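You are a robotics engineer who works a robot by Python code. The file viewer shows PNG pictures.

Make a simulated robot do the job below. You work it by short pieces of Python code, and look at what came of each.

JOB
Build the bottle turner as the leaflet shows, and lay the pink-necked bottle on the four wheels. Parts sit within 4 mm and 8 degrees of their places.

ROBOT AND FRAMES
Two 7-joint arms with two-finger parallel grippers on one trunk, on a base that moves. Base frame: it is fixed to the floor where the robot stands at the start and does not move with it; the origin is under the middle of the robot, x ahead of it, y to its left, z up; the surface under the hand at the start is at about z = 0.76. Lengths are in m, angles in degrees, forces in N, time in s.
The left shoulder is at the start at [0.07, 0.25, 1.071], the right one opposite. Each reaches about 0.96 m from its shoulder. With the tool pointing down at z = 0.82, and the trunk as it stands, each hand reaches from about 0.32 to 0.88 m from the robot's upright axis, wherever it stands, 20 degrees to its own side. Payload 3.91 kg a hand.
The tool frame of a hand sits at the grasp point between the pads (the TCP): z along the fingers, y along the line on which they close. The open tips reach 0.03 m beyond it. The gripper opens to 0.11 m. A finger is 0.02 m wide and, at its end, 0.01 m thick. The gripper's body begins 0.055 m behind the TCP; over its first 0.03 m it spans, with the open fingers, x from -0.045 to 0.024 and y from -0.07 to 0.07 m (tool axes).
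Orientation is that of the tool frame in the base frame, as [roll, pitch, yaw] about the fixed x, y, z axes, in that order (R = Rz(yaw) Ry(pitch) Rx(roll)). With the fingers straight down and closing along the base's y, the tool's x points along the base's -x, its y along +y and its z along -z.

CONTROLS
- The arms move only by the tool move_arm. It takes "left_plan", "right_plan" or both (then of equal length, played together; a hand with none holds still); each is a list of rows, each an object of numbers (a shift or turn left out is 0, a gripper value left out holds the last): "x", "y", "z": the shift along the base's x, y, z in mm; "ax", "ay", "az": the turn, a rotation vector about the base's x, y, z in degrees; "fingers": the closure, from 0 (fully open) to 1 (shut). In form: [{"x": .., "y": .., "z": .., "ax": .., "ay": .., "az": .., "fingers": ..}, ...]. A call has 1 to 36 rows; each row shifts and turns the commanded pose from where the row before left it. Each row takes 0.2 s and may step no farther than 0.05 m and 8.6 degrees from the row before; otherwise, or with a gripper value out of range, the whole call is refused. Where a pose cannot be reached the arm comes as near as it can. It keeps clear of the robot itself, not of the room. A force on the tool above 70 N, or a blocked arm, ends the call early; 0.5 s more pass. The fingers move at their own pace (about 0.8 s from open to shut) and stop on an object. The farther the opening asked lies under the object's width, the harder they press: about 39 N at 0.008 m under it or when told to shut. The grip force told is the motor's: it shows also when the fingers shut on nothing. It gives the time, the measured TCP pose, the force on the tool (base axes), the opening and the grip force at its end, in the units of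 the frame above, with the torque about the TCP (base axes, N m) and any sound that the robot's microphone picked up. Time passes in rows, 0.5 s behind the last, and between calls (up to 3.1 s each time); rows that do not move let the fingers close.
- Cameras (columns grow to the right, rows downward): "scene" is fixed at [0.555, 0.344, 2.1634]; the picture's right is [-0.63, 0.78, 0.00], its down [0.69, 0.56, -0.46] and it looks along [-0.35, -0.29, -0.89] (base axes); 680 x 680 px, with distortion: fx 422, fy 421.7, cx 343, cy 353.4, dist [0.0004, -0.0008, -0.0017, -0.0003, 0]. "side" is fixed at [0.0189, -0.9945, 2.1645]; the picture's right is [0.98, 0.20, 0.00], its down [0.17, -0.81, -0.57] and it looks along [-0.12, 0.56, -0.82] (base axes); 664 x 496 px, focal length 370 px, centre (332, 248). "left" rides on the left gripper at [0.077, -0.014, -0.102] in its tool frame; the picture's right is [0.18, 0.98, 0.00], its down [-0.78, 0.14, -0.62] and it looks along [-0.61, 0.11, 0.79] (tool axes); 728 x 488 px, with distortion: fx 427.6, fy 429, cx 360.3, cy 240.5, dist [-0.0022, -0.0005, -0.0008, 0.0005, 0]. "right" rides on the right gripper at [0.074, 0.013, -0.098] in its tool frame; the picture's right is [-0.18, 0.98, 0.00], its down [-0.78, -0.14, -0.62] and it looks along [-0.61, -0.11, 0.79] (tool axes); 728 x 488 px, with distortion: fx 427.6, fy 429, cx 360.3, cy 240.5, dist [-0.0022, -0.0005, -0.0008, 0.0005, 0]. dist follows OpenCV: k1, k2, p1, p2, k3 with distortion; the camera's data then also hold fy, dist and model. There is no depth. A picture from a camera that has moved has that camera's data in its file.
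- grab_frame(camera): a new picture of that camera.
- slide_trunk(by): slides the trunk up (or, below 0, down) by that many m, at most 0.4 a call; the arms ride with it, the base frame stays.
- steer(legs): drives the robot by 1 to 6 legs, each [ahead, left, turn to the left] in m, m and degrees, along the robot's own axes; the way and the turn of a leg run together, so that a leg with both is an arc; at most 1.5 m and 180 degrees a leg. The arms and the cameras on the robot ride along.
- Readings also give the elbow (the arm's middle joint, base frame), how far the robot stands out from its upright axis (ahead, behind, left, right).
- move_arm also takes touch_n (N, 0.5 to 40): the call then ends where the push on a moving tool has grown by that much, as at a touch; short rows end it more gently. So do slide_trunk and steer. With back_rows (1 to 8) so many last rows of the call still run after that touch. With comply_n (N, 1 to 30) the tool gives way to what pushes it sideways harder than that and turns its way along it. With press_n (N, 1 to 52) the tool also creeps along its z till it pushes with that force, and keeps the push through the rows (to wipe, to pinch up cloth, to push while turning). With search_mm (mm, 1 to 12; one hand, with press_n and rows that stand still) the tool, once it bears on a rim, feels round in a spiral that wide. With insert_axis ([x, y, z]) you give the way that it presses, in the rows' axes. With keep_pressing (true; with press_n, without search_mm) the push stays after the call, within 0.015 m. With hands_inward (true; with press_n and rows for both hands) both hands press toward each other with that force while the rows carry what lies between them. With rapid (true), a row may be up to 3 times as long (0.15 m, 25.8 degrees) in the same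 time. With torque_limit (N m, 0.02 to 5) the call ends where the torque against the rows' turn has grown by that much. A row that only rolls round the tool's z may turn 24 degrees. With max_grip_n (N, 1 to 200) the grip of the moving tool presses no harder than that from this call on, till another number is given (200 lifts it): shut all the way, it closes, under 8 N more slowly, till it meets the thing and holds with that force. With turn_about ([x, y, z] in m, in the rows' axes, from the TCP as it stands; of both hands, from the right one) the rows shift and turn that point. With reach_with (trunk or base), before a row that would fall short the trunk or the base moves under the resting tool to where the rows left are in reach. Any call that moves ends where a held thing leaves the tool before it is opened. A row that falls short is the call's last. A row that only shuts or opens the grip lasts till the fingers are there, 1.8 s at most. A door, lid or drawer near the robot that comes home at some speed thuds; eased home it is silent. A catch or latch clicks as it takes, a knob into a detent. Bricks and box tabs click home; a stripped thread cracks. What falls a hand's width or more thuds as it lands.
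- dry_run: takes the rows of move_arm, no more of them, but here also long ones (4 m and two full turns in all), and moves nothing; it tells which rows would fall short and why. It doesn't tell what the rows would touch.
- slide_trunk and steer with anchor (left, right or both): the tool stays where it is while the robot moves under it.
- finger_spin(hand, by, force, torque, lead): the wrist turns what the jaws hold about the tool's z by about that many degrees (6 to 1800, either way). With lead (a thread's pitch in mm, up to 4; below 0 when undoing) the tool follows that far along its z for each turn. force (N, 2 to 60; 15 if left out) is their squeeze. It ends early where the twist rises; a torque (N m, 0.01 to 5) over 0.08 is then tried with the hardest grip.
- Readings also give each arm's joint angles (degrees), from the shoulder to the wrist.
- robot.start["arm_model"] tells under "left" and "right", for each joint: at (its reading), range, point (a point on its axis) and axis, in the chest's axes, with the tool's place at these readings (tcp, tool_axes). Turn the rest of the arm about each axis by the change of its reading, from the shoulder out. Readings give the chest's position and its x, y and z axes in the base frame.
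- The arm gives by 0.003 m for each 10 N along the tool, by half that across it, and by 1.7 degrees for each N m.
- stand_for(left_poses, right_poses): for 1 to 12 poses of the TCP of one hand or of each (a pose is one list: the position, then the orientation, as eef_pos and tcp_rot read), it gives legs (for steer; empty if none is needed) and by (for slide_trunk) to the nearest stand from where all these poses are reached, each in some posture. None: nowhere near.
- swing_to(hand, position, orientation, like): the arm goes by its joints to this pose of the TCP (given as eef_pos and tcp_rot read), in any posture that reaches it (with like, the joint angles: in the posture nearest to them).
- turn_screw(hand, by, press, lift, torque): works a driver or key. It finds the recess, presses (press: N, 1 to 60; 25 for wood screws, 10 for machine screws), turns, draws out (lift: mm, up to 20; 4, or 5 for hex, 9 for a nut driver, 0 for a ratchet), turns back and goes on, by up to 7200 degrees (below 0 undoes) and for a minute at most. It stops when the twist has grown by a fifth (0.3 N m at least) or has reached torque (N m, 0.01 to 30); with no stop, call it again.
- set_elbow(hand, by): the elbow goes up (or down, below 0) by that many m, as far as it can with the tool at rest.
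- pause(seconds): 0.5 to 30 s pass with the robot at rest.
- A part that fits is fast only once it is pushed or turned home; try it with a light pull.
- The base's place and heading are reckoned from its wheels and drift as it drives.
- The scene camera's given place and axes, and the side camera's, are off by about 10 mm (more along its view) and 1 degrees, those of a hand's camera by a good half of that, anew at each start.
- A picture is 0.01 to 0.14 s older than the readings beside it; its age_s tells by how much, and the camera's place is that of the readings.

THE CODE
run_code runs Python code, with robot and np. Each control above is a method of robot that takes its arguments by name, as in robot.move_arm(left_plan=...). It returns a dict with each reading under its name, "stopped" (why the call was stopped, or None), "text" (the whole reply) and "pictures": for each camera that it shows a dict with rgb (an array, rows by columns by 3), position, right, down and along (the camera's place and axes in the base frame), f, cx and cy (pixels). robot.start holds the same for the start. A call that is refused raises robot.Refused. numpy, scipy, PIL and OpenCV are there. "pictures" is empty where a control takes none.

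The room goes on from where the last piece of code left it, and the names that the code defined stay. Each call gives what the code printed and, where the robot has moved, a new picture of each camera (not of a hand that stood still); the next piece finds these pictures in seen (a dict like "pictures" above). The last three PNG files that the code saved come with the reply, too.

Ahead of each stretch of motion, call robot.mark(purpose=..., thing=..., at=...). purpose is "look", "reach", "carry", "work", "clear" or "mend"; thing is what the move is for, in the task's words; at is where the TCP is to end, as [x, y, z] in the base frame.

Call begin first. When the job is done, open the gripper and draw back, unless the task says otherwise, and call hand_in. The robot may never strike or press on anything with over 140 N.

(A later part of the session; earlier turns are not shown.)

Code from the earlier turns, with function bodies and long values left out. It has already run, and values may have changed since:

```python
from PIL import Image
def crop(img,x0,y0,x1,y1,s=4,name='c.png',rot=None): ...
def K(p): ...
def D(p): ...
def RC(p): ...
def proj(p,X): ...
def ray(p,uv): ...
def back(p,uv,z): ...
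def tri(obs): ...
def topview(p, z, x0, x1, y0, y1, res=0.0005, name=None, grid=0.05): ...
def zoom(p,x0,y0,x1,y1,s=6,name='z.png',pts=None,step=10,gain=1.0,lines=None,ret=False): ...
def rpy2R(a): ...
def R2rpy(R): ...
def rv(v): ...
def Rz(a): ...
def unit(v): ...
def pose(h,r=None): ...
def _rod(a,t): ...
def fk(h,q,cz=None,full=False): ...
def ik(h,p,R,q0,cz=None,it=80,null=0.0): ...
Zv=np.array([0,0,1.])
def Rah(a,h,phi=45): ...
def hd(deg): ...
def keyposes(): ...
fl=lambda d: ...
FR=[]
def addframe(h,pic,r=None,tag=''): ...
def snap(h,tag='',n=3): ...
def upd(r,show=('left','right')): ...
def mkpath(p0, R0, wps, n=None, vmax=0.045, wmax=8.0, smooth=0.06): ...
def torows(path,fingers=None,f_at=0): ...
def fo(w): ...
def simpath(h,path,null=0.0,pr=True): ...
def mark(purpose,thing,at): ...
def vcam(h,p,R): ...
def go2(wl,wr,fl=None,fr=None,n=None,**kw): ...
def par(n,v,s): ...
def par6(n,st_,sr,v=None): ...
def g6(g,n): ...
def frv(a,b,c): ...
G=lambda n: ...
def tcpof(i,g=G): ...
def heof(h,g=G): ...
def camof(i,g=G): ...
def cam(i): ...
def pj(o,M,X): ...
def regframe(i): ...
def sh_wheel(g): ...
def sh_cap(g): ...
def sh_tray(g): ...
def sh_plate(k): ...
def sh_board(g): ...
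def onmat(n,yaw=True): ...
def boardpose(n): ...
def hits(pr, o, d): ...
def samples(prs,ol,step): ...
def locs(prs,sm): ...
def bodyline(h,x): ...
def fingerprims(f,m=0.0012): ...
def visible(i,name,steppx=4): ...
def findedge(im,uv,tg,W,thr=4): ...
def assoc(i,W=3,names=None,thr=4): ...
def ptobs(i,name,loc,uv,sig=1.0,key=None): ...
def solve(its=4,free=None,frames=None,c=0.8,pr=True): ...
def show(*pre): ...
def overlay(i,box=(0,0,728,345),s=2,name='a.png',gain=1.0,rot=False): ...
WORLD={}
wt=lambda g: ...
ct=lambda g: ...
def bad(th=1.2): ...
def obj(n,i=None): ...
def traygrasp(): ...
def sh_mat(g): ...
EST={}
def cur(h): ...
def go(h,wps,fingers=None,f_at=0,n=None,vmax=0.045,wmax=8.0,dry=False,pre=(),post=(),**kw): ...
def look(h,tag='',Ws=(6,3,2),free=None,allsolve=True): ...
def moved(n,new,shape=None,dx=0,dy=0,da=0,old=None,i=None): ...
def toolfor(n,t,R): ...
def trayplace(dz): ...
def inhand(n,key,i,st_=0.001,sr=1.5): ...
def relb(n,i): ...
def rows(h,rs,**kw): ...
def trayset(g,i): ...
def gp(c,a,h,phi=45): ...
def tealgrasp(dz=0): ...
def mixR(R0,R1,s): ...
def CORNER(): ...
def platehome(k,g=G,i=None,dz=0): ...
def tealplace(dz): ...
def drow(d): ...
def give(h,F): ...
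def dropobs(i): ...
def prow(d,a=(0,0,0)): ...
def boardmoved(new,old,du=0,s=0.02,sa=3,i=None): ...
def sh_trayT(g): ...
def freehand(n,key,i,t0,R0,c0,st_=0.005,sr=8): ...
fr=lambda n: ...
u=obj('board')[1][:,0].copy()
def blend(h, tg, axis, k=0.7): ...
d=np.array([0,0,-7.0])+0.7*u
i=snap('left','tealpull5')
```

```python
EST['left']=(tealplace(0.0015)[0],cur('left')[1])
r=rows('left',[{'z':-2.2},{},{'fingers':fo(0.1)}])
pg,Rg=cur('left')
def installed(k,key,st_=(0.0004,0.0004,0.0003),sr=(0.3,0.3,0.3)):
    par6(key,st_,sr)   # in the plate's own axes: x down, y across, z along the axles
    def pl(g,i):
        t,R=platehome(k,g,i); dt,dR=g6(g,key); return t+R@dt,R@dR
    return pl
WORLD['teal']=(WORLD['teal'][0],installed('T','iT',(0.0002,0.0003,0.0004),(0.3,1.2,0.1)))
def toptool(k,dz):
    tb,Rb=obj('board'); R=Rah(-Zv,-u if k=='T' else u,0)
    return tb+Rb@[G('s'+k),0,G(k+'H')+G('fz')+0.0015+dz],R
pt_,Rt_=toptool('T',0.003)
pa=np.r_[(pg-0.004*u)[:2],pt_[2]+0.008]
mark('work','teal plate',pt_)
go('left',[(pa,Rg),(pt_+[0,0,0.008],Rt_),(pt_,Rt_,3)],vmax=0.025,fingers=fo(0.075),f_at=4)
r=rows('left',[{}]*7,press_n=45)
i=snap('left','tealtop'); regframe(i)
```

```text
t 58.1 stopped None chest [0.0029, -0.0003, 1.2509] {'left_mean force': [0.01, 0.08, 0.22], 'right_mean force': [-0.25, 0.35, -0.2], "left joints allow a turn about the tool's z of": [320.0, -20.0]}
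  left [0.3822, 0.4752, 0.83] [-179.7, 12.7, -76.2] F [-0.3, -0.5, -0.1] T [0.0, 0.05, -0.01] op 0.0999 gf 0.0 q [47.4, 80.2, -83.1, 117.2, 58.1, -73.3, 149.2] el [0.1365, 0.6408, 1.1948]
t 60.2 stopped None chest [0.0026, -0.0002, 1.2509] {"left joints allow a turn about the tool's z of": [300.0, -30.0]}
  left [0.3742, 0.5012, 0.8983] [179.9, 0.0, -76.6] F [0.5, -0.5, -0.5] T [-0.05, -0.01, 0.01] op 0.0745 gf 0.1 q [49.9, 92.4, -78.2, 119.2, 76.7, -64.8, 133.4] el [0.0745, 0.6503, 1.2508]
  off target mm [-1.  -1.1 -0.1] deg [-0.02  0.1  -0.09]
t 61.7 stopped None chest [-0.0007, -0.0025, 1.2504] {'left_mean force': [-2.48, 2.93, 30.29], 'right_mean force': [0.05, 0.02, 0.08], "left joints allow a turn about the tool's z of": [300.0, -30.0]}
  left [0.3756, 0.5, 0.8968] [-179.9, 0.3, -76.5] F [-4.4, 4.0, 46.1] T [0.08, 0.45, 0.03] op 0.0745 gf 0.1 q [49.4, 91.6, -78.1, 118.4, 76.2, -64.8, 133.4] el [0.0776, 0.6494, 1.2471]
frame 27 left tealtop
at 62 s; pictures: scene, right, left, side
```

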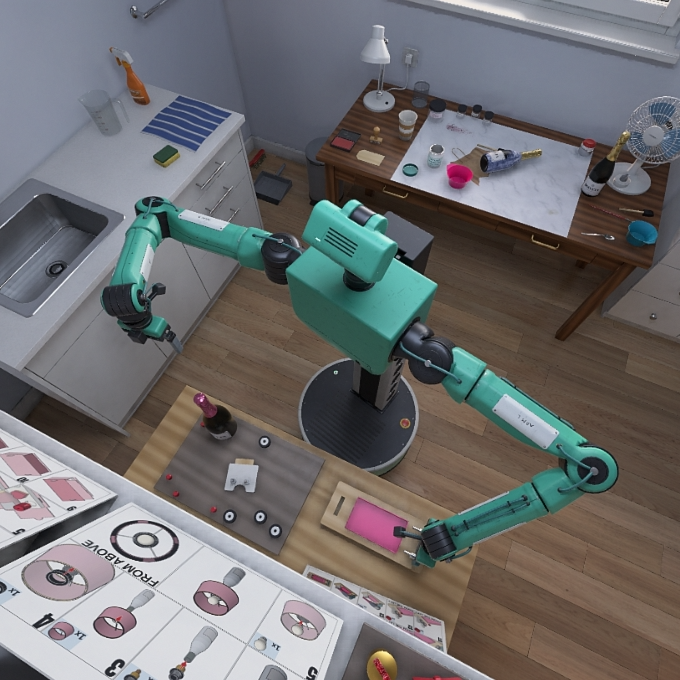

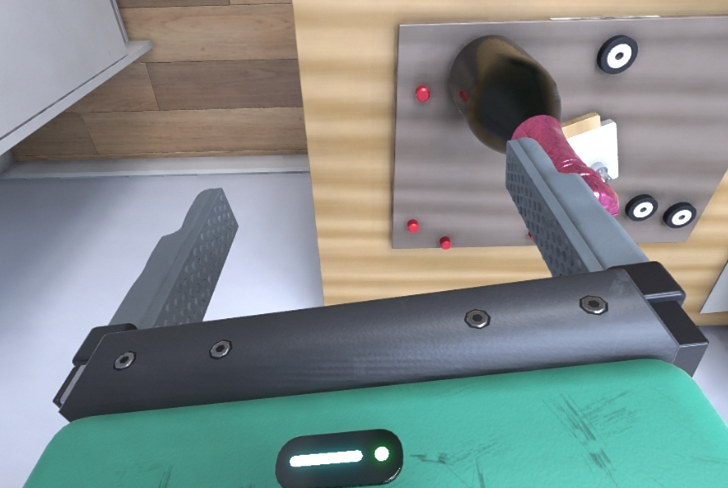

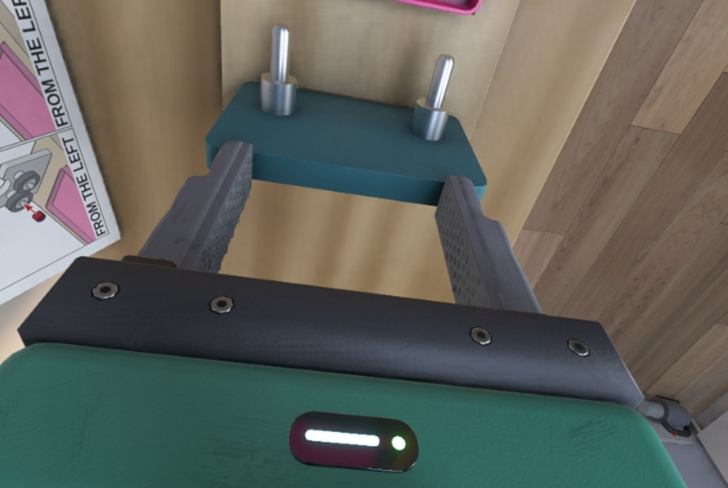

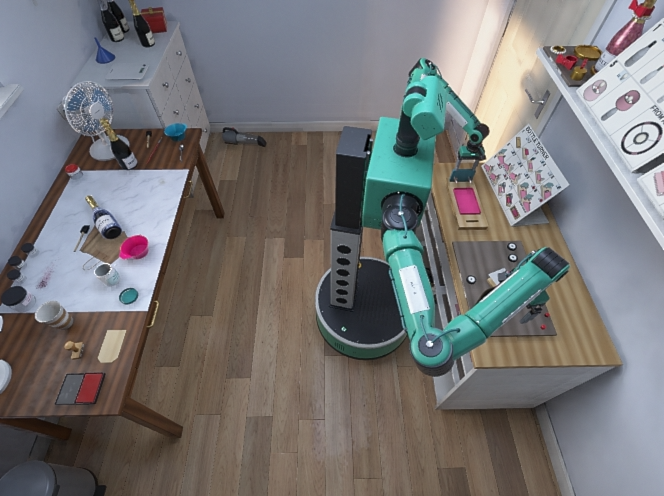

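```python
r=rows('left',[{'z':6},{'z':9},{'z':8,'fingers':fo(0.104)}])
EST.pop('left',None)
mark('work','teal plate',pg)
pg2=pg-0.002*u+[0,0,0.0005]
go('left',[(pa-0.002*u+[0,0,-0.004],Rg),(pg2,Rg)],vmax=0.025)
r=rows('left',[{'fingers':fo(0.078)}])
r=rows('left',[{'z':1.6},{},{},{}])
i=snap('left','tealpull6'); regframe(i); zoom(FR[i],150,0,560,300,3.3,'a.png',step=20,gain=1.5)
```

```text
t 63.0 stopped None chest [0.0023, 0.0004, 1.2498] {"left joints allow a turn about the tool's z of": [300.0, -30.0]}
  left [0.3765, 0.5009, 0.9016] [180.0, 0.3, -76.6] F [0.6, 0.4, 0.2] T [0.01, -0.02, 0.01] op 0.1038 gf 0.0 q [49.4, 92.4, -77.3, 119.4, 76.7, -65.2, 133.5] el [0.0733, 0.6493, 1.2511]
t 64.7 stopped None chest [0.0023, 0.0002, 1.2499] {"left joints allow a turn about the tool's z of": [320.0, -20.0]}
  left [0.3797, 0.4732, 0.829] [-179.6, 12.3, -76.5] F [0.5, 0.2, -0.5] T [0.0, 0.0, -0.05] op 0.1038 gf 0.1 q [44.0, 80.3, -79.6, 117.6, 57.8, -73.3, 148.9] el [0.1351, 0.6395, 1.1903]
  off target mm [-1.8 -1.5 -1.1] deg [-0.32 -0.07 -0.33]
t 65.5 stopped None chest [0.0024, 0.0002, 1.2498] {'left_mean force': [0.3, 0.17, 0.18], 'right_mean force': [0.22, -0.03, -0.05], "left joints allow a turn about the tool's z of": [320.0, -20.0]}
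  left [0.3798, 0.4736, 0.8292] [-179.9, 12.3, -76.3] F [-0.1, -0.4, -0.4] T [-0.06, 0.04, 0.0] op 0.087 gf 35.0 q [44.1, 80.3, -79.6, 117.5, 58.0, -73.4, 148.7] el [0.1351, 0.6395, 1.1903]
t 66.4 stopped None chest [0.0025, 0.0002, 1.2499] {'left_mean force': [0.06, -0.42, -0.4], 'right_mean force': [0.32, -0.22, -0.18], "left joints allow a turn about the tool's z of": [320.0, -20.0]}
  left [0.3794, 0.4739, 0.8305] [-179.7, 12.2, -76.5] F [-0.6, -0.6, 0.5] T [-0.07, -0.02, 0.04] op 0.087 gf 35.2 q [44.1, 80.5, -79.5, 117.7, 58.0, -73.3, 148.8] el [0.1339, 0.6381, 1.1904]
frame 28 left tealpull6
at 66 s; pictures: scene, right, left, side, a.png
```

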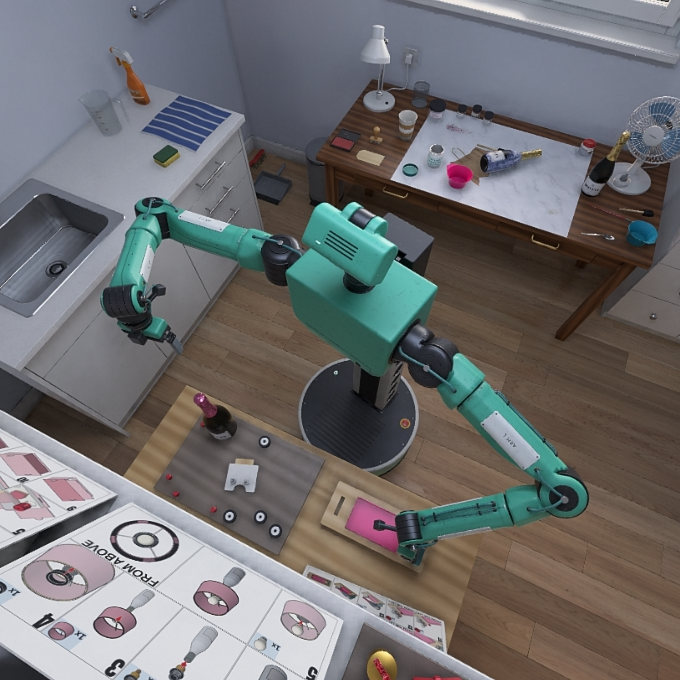

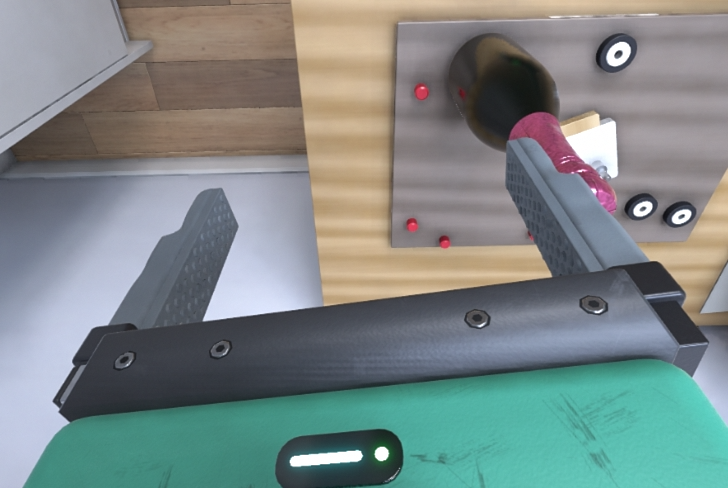

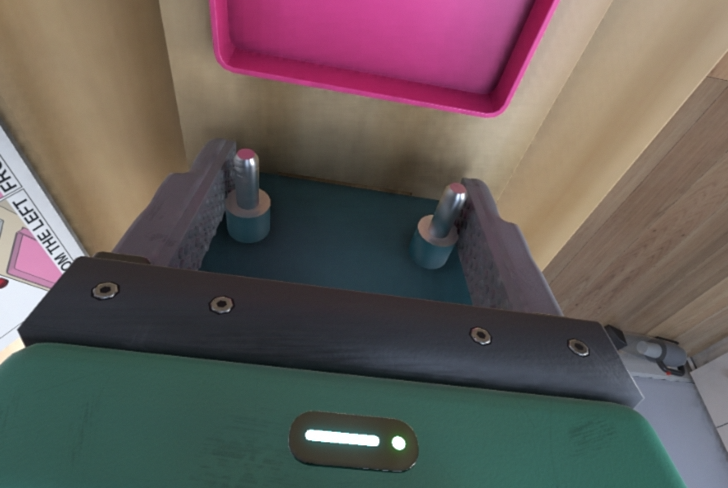

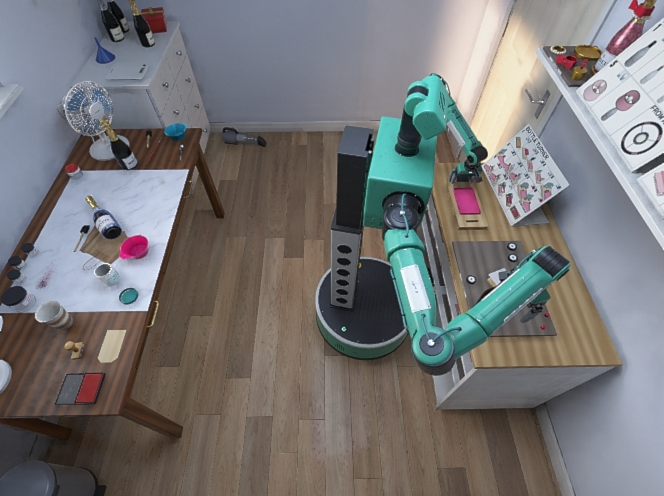

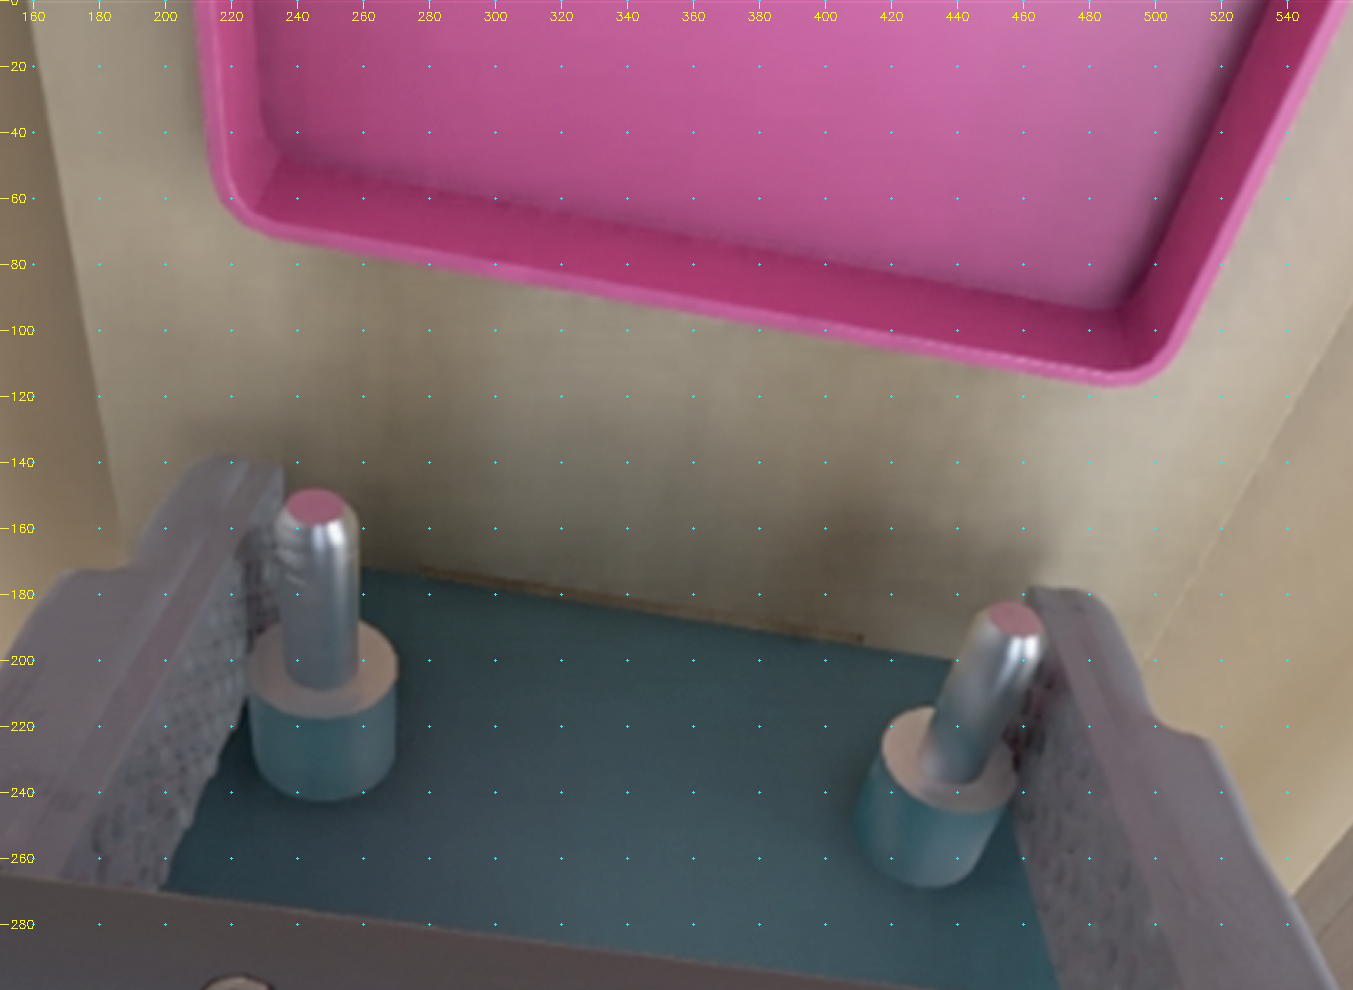

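```python
r=rows('left',[{'z':-2},{'z':-2.5},{},{'z':2.5},{'fingers':0.0}])
EST.pop('left',None)
def whitegrasp(dz=0):
    t,R=obj('white'); return gp(t+R@[-0.055,0,0.0008+dz],-Zv,R[:,0],40)
p0,R0=cur('left'); p1,R1=whitegrasp(0.06)
mark('reach','white plate',whitegrasp()[0])
wp=[(p0-0.02*u+[0,0,0.035],R0,1.5),(p0-0.08*u+[0,0,0.075],Rz(-8)@R0),(p1+[-0.015,0.05,0.035],mixR(R0,R1,0.97)),(p1,R1,2)]
go('left',wp,dry=True)
go('left',wp)
i=look('left','prewhite',Ws=(8,5,3,2),free='white2'); overlay(i); show('white2','heleft')
```

```text
t 67.9 stopped None chest [0.0022, 0.0001, 1.2498] {"left joints allow a turn about the tool's z of": [320.0, -20.0]}
  left [0.3808, 0.474, 0.8296] [-179.7, 12.6, -76.3] F [-0.7, 0.2, 0.7] T [0.01, -0.01, -0.01] op 0.1101 gf 0.0 q [44.0, 80.1, -79.5, 117.3, 57.9, -73.6, 148.8] el [0.1336, 0.6423, 1.1884]
17 rows: every row is in reach
0 [0.381 0.474 0.83 ] [ 44.  80. -79. 117.  58. -74. 149.] 0.0 [0.13 0.64 1.19]
4 [0.405 0.384 0.904] [ 52.  73. -75. 126.  63. -88. 148.] 0.0 [0.18 0.63 1.17]
8 [0.474 0.223 0.902] [ 57.  51. -74. 111.  79. -88. 128.] 0.0 [0.29 0.55 1.11]
12 [0.544 0.062 0.899] [ 59.  26. -72.  84.  94. -89.  99.] 0.0 [0.39 0.41 1.07]
16 [ 0.582 -0.039  0.869] [ 60.   8. -73.  58.  98. -91.  80.] 0.0 [0.42 0.29 1.06]
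17 [ 0.584 -0.047  0.863] [ 60.   6. -73.  55.  98. -91.  79.] 0.0 [0.42 0.27 1.06]
t 71.8 stopped None chest [0.0045, -0.0013, 1.2512] {"left joints allow a turn about the tool's z of": [250.0, -90.0]}
  left [0.5833, -0.0471, 0.8618] [179.9, -39.9, -145.4] F [0.7, 1.0, -0.3] T [0.0, -0.01, -0.01] op 0.1101 gf 0.0 q [60.1, 7.2, -72.5, 57.5, 97.6, -91.0, 80.2] el [0.4199, 0.2797, 1.0564]
  off target mm [-0.8 -0.1 -1.5] deg [ 0.12 -0.04  0.28]
frame 29 left prewhite
n 255 median|r| 0.161
n 5557 median|r| 0.154
n 5558 median|r| 0.154
tcp est [ 0.5827 -0.0476  0.8629] [ 179.8831  -40.0344 -145.446 ]
f29_0=-0.0002(0.0005)  f29_1=-0.0000(0.0004)  f29_2=0.0002(0.0004)  f29_3=0.0348(0.0871)  f29_4=-0.0087(0.0931)  f29_5=-0.0080(0.0879)
white2x=0.5300(0.0004)  white2y=-0.0843(0.0003)  white2yaw=-145.5493(0.1153)
heleft0=0.0074(0.0004)  heleft1=0.0042(0.0002)  heleft2=-0.0191(0.0006)  heleft3=-0.6745(0.0638)  heleft4=0.3276(0.0580)  heleft5=-0.3201(0.0537)
at 72 s; pictures: scene, left, side, a.png
```

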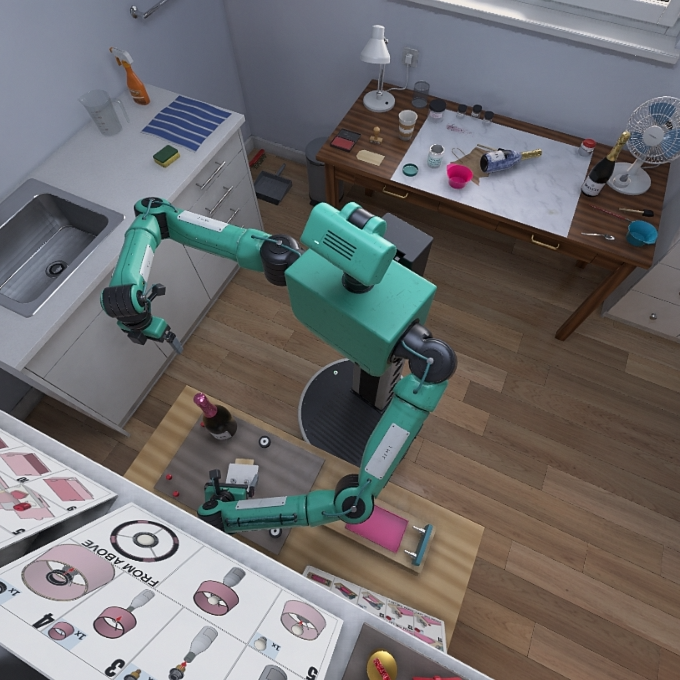

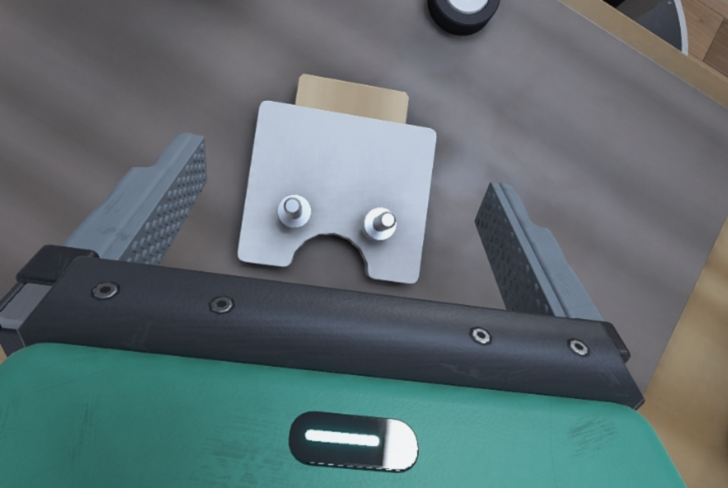

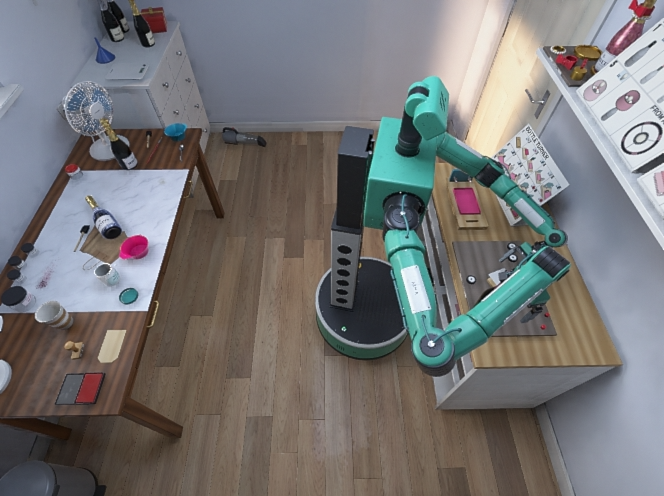

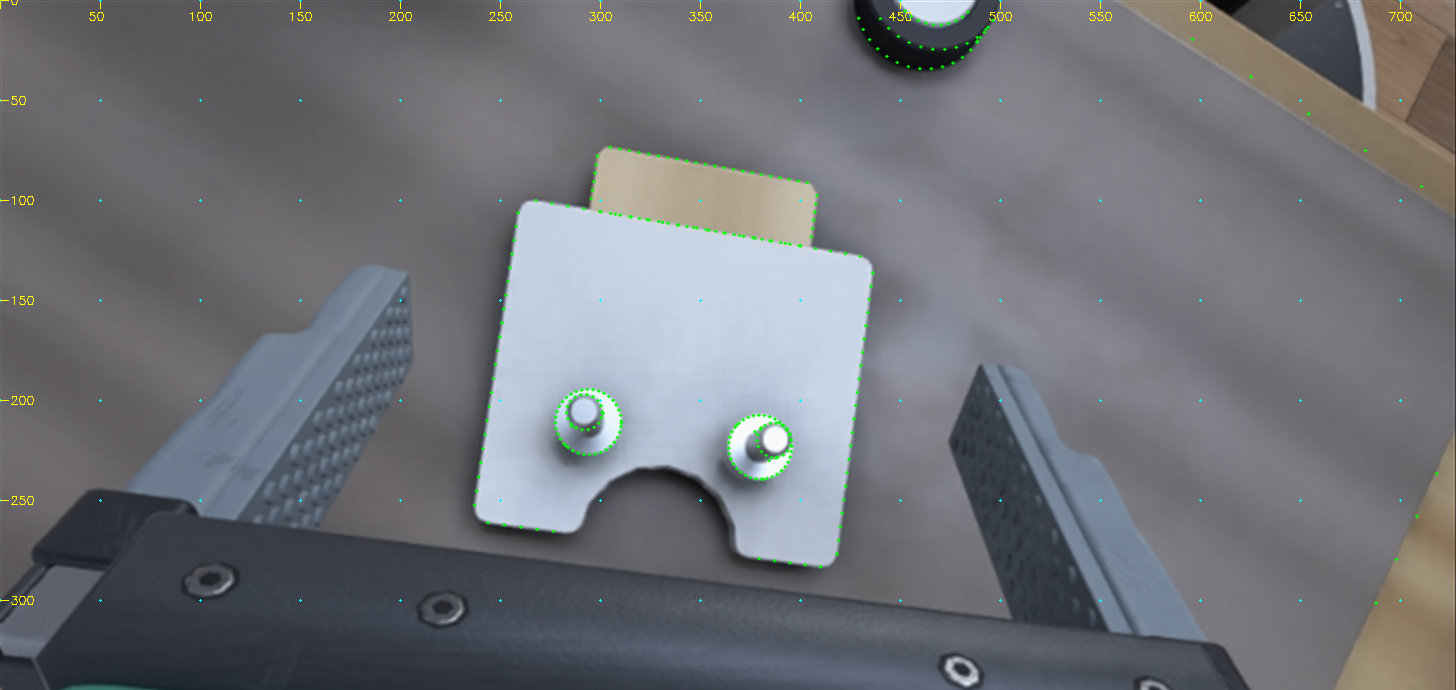

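```python
go('left',[whitegrasp()],vmax=0.016)
r=rows('left',[{'fingers':fo(0.086)}])
moved('white','white3',old='white2')
i=look('left','whitegrip',Ws=(8,5,3,2),free='white3'); overlay(i); show('white3')
inhand('white','hWhite',i)
def whiteplace(dz): return toolfor('white',*platehome('W',dz=dz))
p0,R0=cur('left'); p1,R1=whiteplace(0.029); print(p1,R2rpy(R1))
wp=[(p0+[0,0.003,0.04],R0,2),(p0+[-0.015,0.04,0.10],mixR(R0,R1,0.12)),(p1+[0.01,-0.025,0.04],mixR(R0,R1,0.96)),(p1,R1,2.5)]
go('left',wp,dry=True,wmax=7.5)
```

```text
t 73.6 stopped None chest [0.0045, -0.0015, 1.2512] {"left joints allow a turn about the tool's z of": [240.0, -100.0]}
  left [0.5858, -0.0465, 0.8033] [179.8, -40.2, -145.3] F [-0.3, 0.2, 0.5] T [0.04, -0.04, 0.0] op 0.1101 gf 0.1 q [57.0, 3.9, -73.1, 48.5, 95.1, -88.6, 73.1] el [0.4098, 0.2559, 1.0346]
  off target mm [1.2 0.4 0. ] deg [0.01 0.25 0.12]
t 74.7 stopped None chest [0.0046, -0.0015, 1.2512] {'left_mean force': [0.38, 0.22, 0.12], 'right_mean force': [-0.04, 0.12, 0.02], "left joints allow a turn about the tool's z of": [240.0, -100.0]}
  left [0.5862, -0.0461, 0.8037] [179.8, -40.2, -145.3] F [0.2, -0.5, 0.0] T [0.05, -0.03, -0.01] op 0.0954 gf 36.5 q [57.0, 4.0, -73.1, 48.5, 95.1, -88.7, 73.1] el [0.4094, 0.261, 1.0361]
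frame 30 left whitegrip
n 230 median|r| 0.18
n 5788 median|r| 0.155
n 5788 median|r| 0.155
tcp est [ 0.5862 -0.0462  0.8033] [ 179.8136  -40.157  -145.3489]
f30_0=-0.0000(0.0009)  f30_1=-0.0000(0.0009)  f30_2=0.0000(0.0004)  f30_3=0.0388(0.0790)  f30_4=-0.0619(0.0847)  f30_5=-0.0000(0.1200)
white3x=0.5312(0.0010)  white3y=-0.0840(0.0009)  white3yaw=-145.5023(0.1399)
[0.4314 0.2653 0.8822] [-179.9485   49.8427  103.5437]
23 rows: every row is in reach
0 [ 0.586 -0.046  0.803] [ 57.   3. -73.  46.  95. -89.  72.] 0.0 [0.41 0.25 1.04]
4 [ 0.576 -0.017  0.886] [ 60.  13. -72.  68.  95. -90.  75.] 0.0 [0.42 0.32 1.06]
8 [0.542 0.049 0.908] [ 58.  28. -71.  92.  86. -84.  58.] 0.0 [0.38 0.42 1.07]
12 [0.507 0.115 0.913] [ 53.  43. -69. 109.  79. -72.  35.] 0.0 [0.32 0.51 1.07]
16 [0.473 0.181 0.918] [ 45.  60. -66. 120.  80. -54.   2.] 0.0 [0.23 0.58 1.1 ]
20 [0.44  0.244 0.916] [ 34.  74. -63. 121. 101. -37. -48.] 0.0 [0.15 0.63 1.15]
23 [0.431 0.265 0.882] [ 29.  74. -62. 117. 110. -34. -66.] 0.0 [0.14 0.63 1.15]
at 75 s; pictures: scene, left, side, a.png
```

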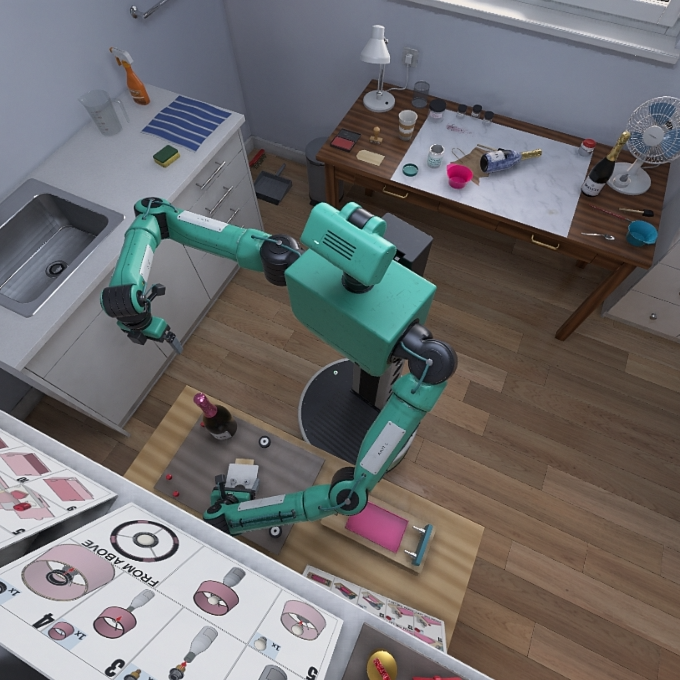

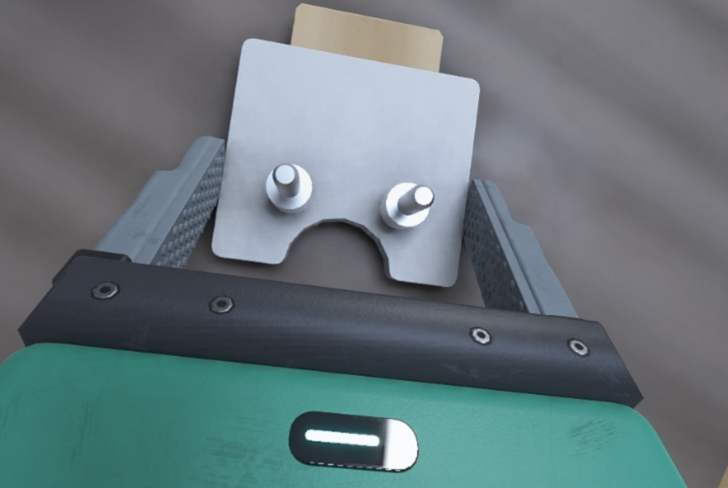

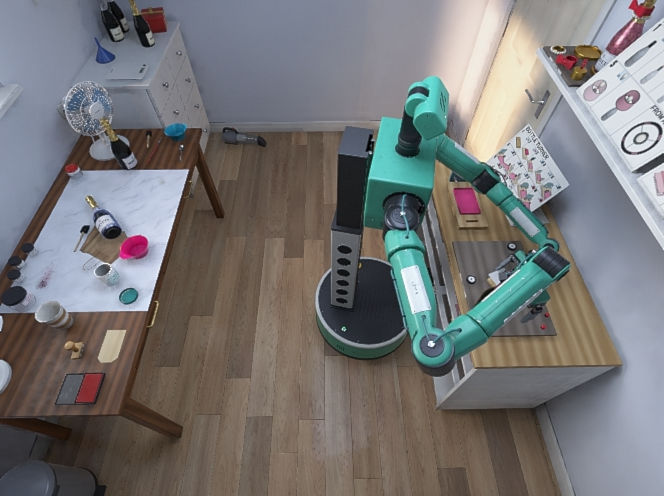

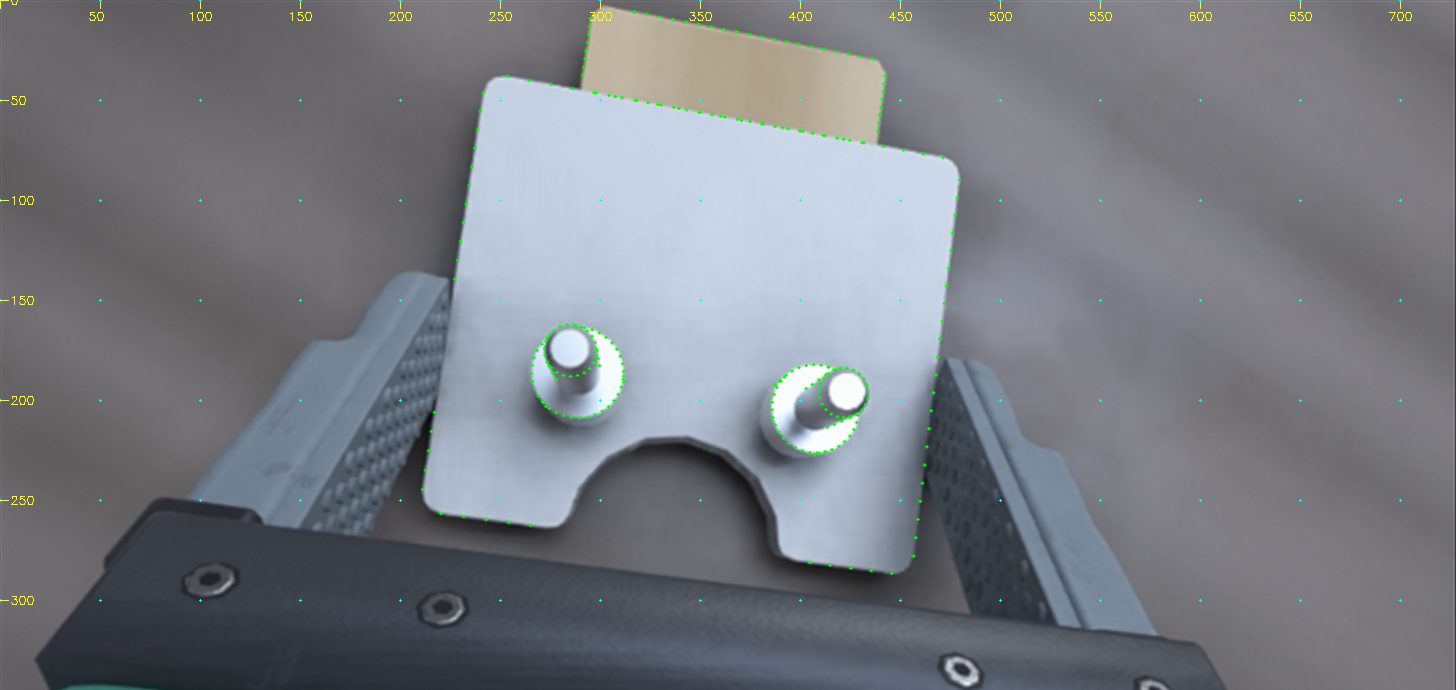

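```python
p1,R1=whiteplace(0.026)
wp=[(p0+[0,0.003,0.04],R0,2),(p0+[-0.015,0.04,0.10],mixR(R0,R1,0.12)),(p1+[0.01,-0.025,0.04],mixR(R0,R1,0.96)),(p1,R1,2.5)]
mark('carry','white plate',whiteplace(0)[0])
go('left',wp,wmax=7.5,post=[{}])
boardmoved('B2','B1',0,0.001,0.25)
i=look('left','whiteabove',Ws=(8,5,3,2),free=('hWhite','B2')); overlay(i,(130,0,600,300),2.9,gain=1.3); show('hWhite','B2'); print(relb('white',i),G('sW')-G('pt')+0.0058)
```

```text
t 80.4 stopped None chest [0.0032, 0.0001, 1.2504] {"left joints allow a turn about the tool's z of": [110.0, -280.0]}
  left [0.4316, 0.2657, 0.8802] [179.8, 49.7, 103.3] F [-0.6, 0.6, -1.1] T [0.05, 0.02, -0.01] op 0.0954 gf 36.9 q [29.1, 74.7, -62.7, 117.1, 109.6, -33.5, -65.7] el [0.1361, 0.631, 1.1463]
  off target mm [0.2 0.4 1. ] deg [ 0.18 -0.12 -0.05]
frame 31 left whiteabove
n 455 median|r| 0.285
n 6243 median|r| 0.163
n 6243 median|r| 0.163
tcp est [0.4302 0.2662 0.8791] [179.7748  49.618  103.0972]
f31_0=0.0001(0.0005)  f31_1=0.0001(0.0006)  f31_2=-0.0005(0.0004)  f31_3=-0.0042(0.0795)  f31_4=0.0257(0.0815)  f31_5=0.0121(0.0835)
hWhite0=-0.0003(0.0001)  hWhite1=0.0001(0.0001)  hWhite2=0.0006(0.0002)  hWhite3=-0.0793(0.1165)  hWhite4=0.2275(0.1317)  hWhite5=-0.1397(0.1019)
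B2x=0.4057(0.0006)  B2y=0.3690(0.0006)  B2yaw=103.1077(0.1795)
(array([-135.55,   -0.75,   25.46]), array([[ 0.0079, -0.003 ,  1.    ],
       [-0.0021,  1.    ,  0.003 ],
       [-1.    , -0.0022,  0.0079]])) -0.13711220624486958
at 80 s; pictures: scene, left, side, a.png
```

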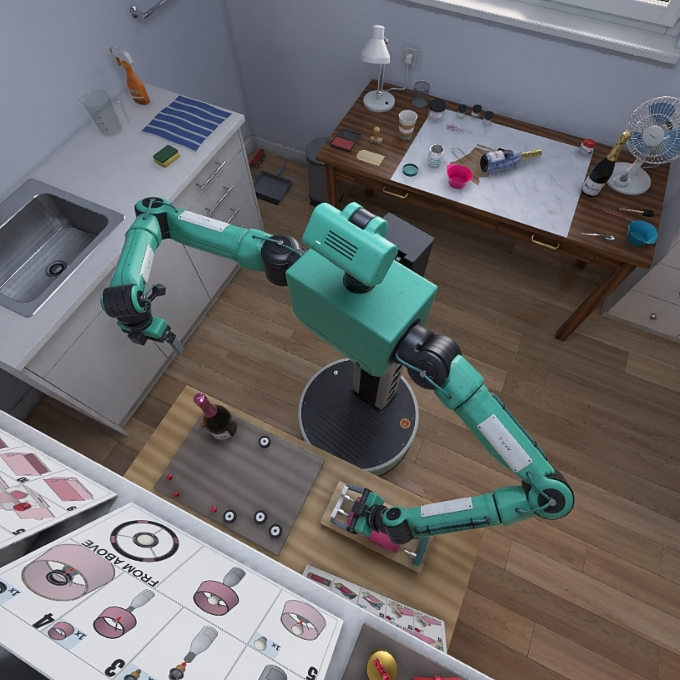

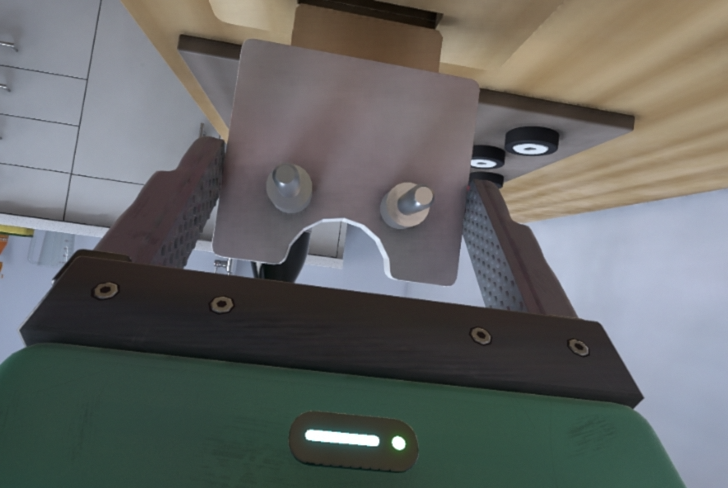

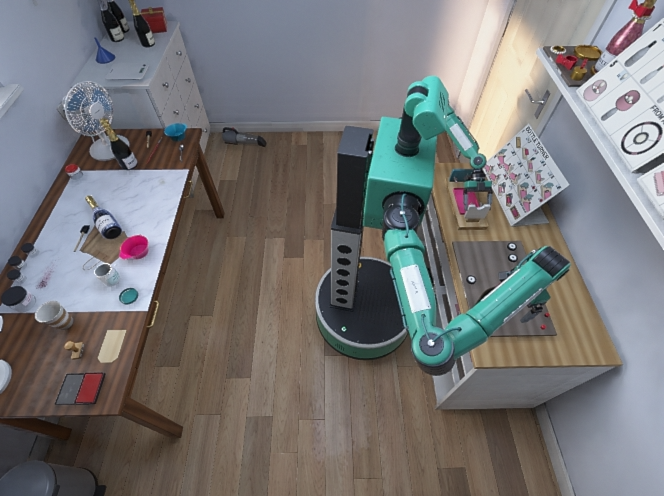

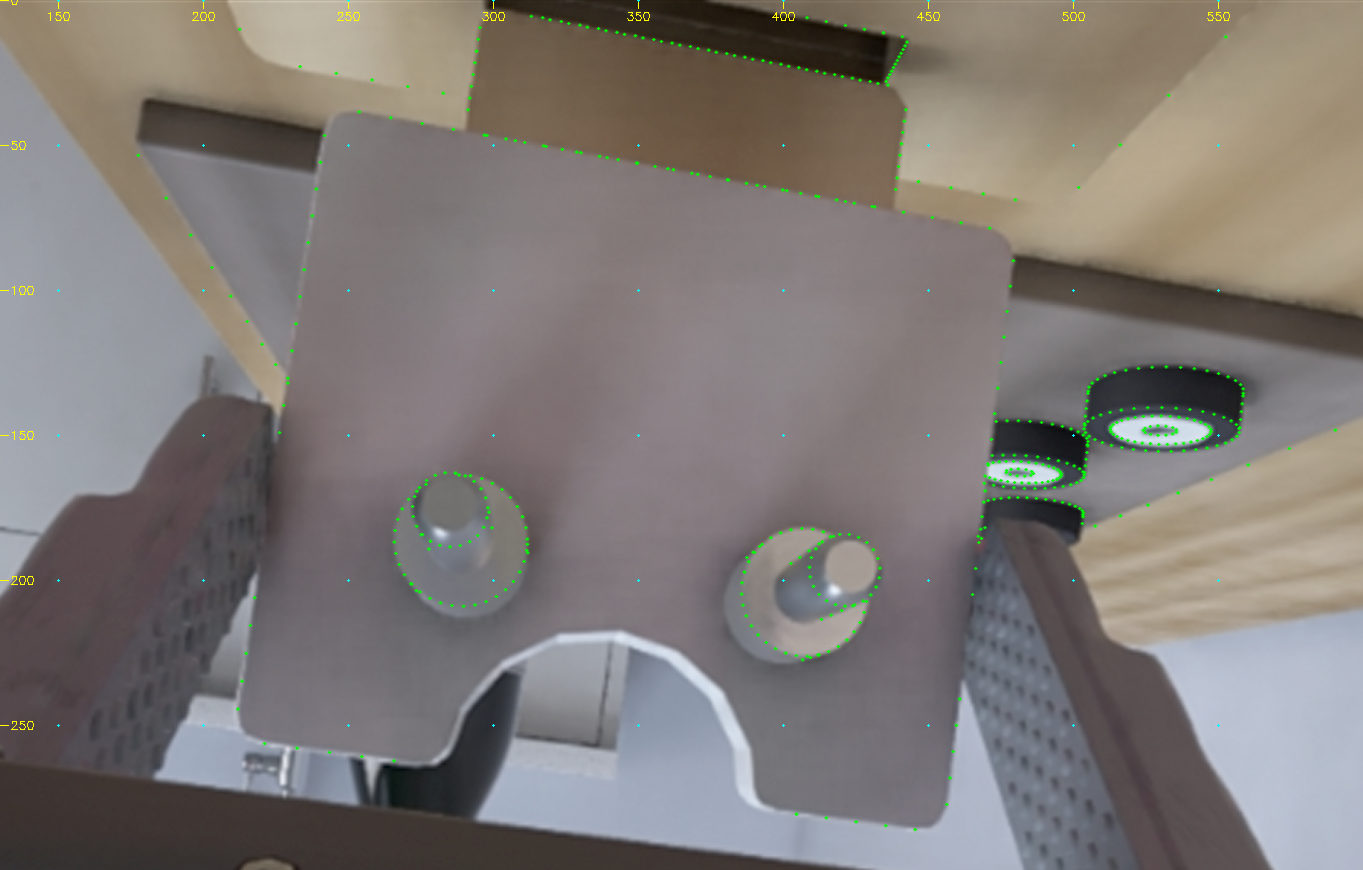

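```python
blend('left',whiteplace(0.02),Zv,0.85)
go('left',[whiteplace(0.0215)+(1.5,),whiteplace(0.015)+(1.3,),whiteplace(0.008)],vmax=0.003,touch_n=4.5)
i=look('left','whitein',Ws=(5,3,2),allsolve=False); overlay(i,(130,0,600,300),2.9,gain=1.3); print(relb('white',i)); dropobs(i)
```

```text
t 82.4 stopped stopped in row 7 (left hand): the force on the tool changed by as much as was asked; the commanded pose now lies on the row's line, as far along as the tool got chest [0.0031, 0.0001, 1.2508] {"left joints allow a turn about the tool's z of": [100.0, -250.0], 'stopped in row 7 (left hand)': "the force on the tool changed by as much as was asked; the commanded pose now lies on the row's line, as far along as the tool got"}
  left [0.4298, 0.2637, 0.8718] [179.7, 50.1, 102.9] F [0.3, -0.1, -0.1] T [0.07, 0.06, 0.01] op 0.0954 gf 37.4 q [29.7, 74.4, -64.7, 116.3, 110.7, -32.2, -67.6] el [0.1416, 0.6286, 1.1455]
  off target mm [-0.2 -1.4 10.4] deg [ 0.01 -0.17  0.03]
frame 32 left whitein
n 446 median|r| 0.299
tcp est [0.4291 0.265  0.8711] [179.6466  50.0004 102.9874]
f32_0=-0.0002(0.0002)  f32_1=0.0004(0.0003)  f32_2=-0.0006(0.0002)  f32_3=0.0428(0.0603)  f32_4=0.0458(0.0510)  f32_5=0.0770(0.0418)
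(array([-136.87,    0.54,   17.7 ]), array([[ 0.0012, -0.0028,  1.    ],
       [-0.0036,  1.    ,  0.0028],
       [-1.    , -0.0036,  0.0012]]))
at 82 s; pictures: scene, left, side, a.png
```

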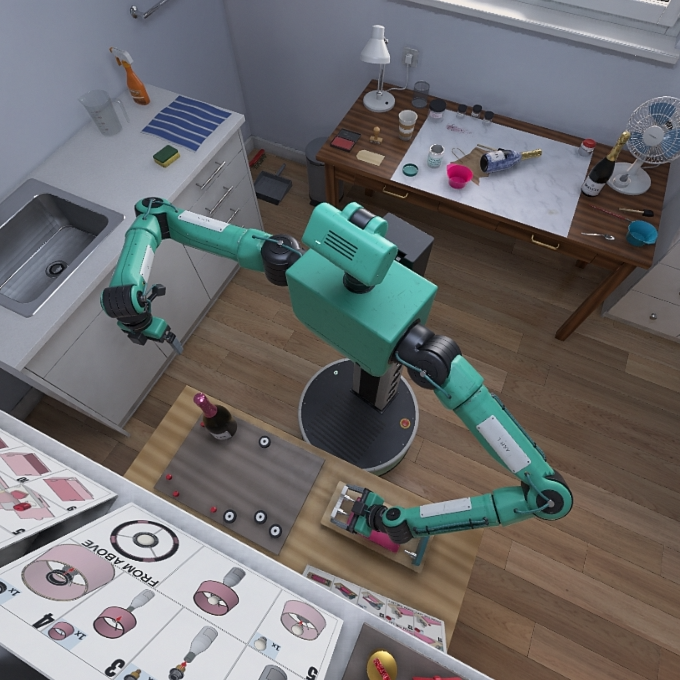

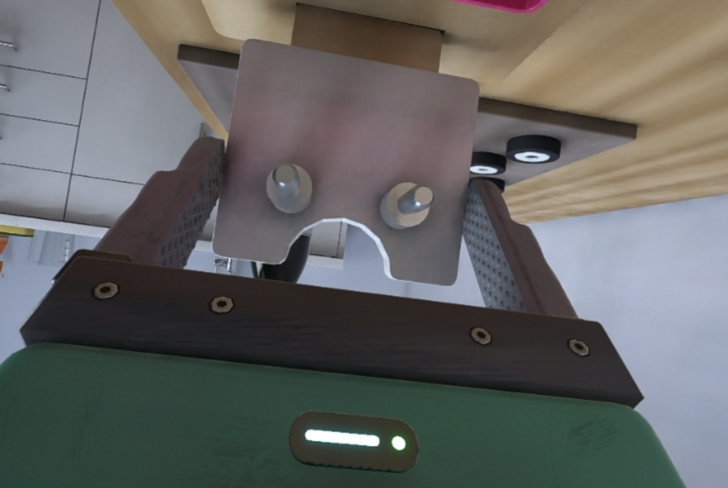

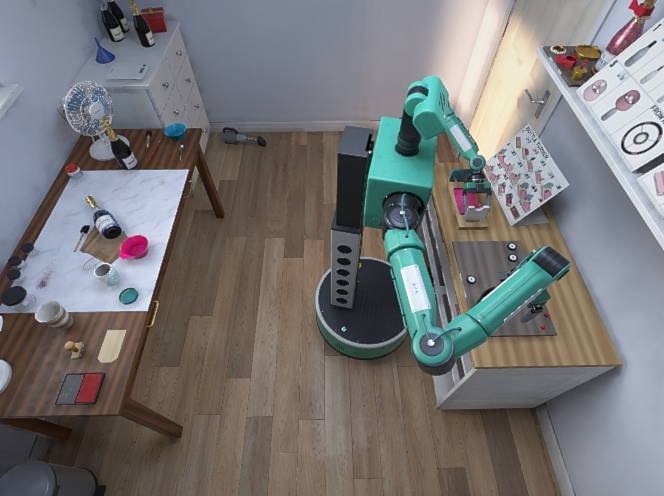

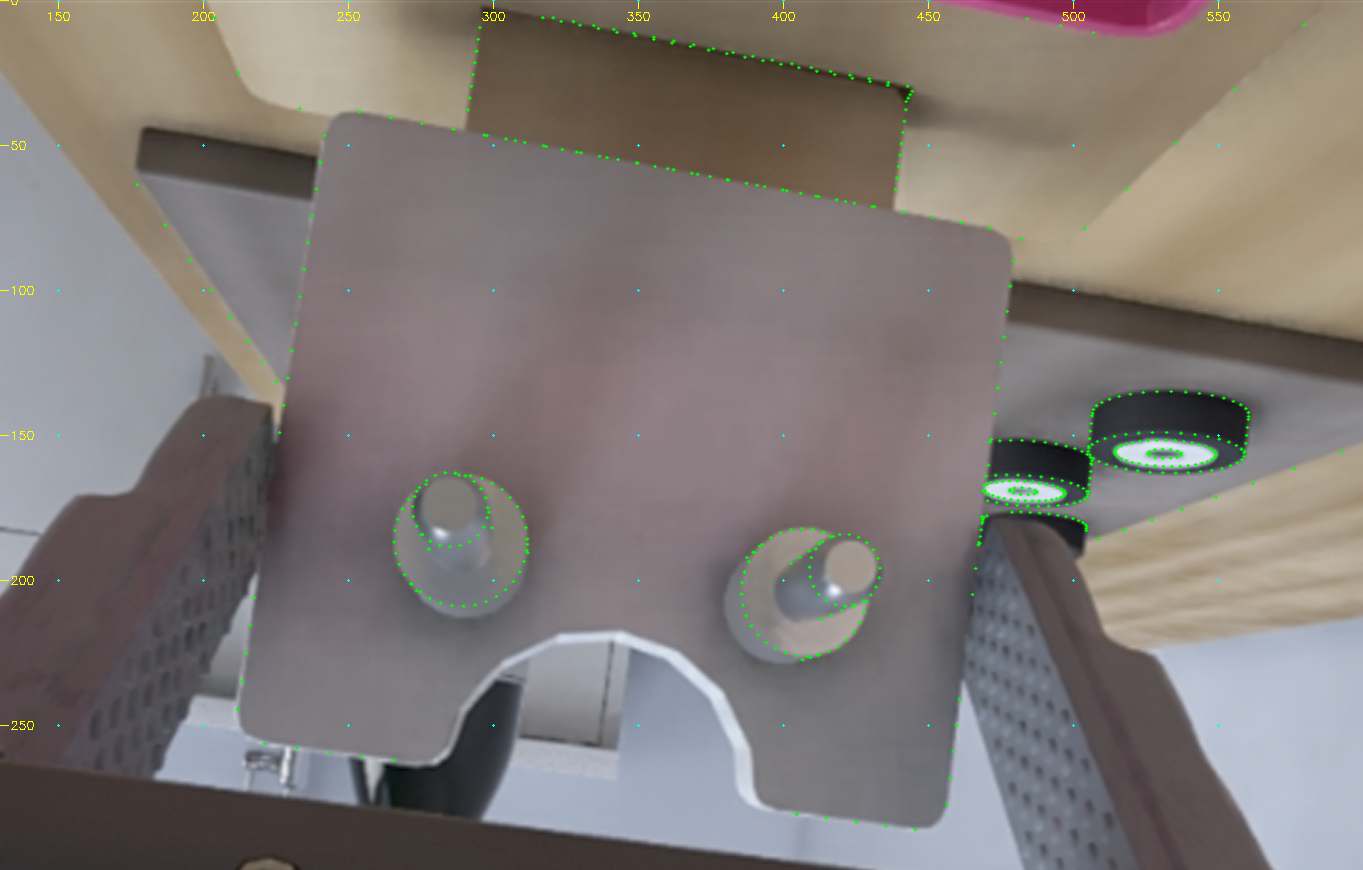

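```python
Image.fromarray(np.vstack([np.hstack([zoom(FR[k],280,0,330,36,13,None,ret=True,gain=1.8),zoom(FR[k],405,8,455,44,13,None,ret=True,gain=1.8)]) for k in(30,31,32)])).save('a.png')
```

```text
at 82 s; pictures: a.png
```

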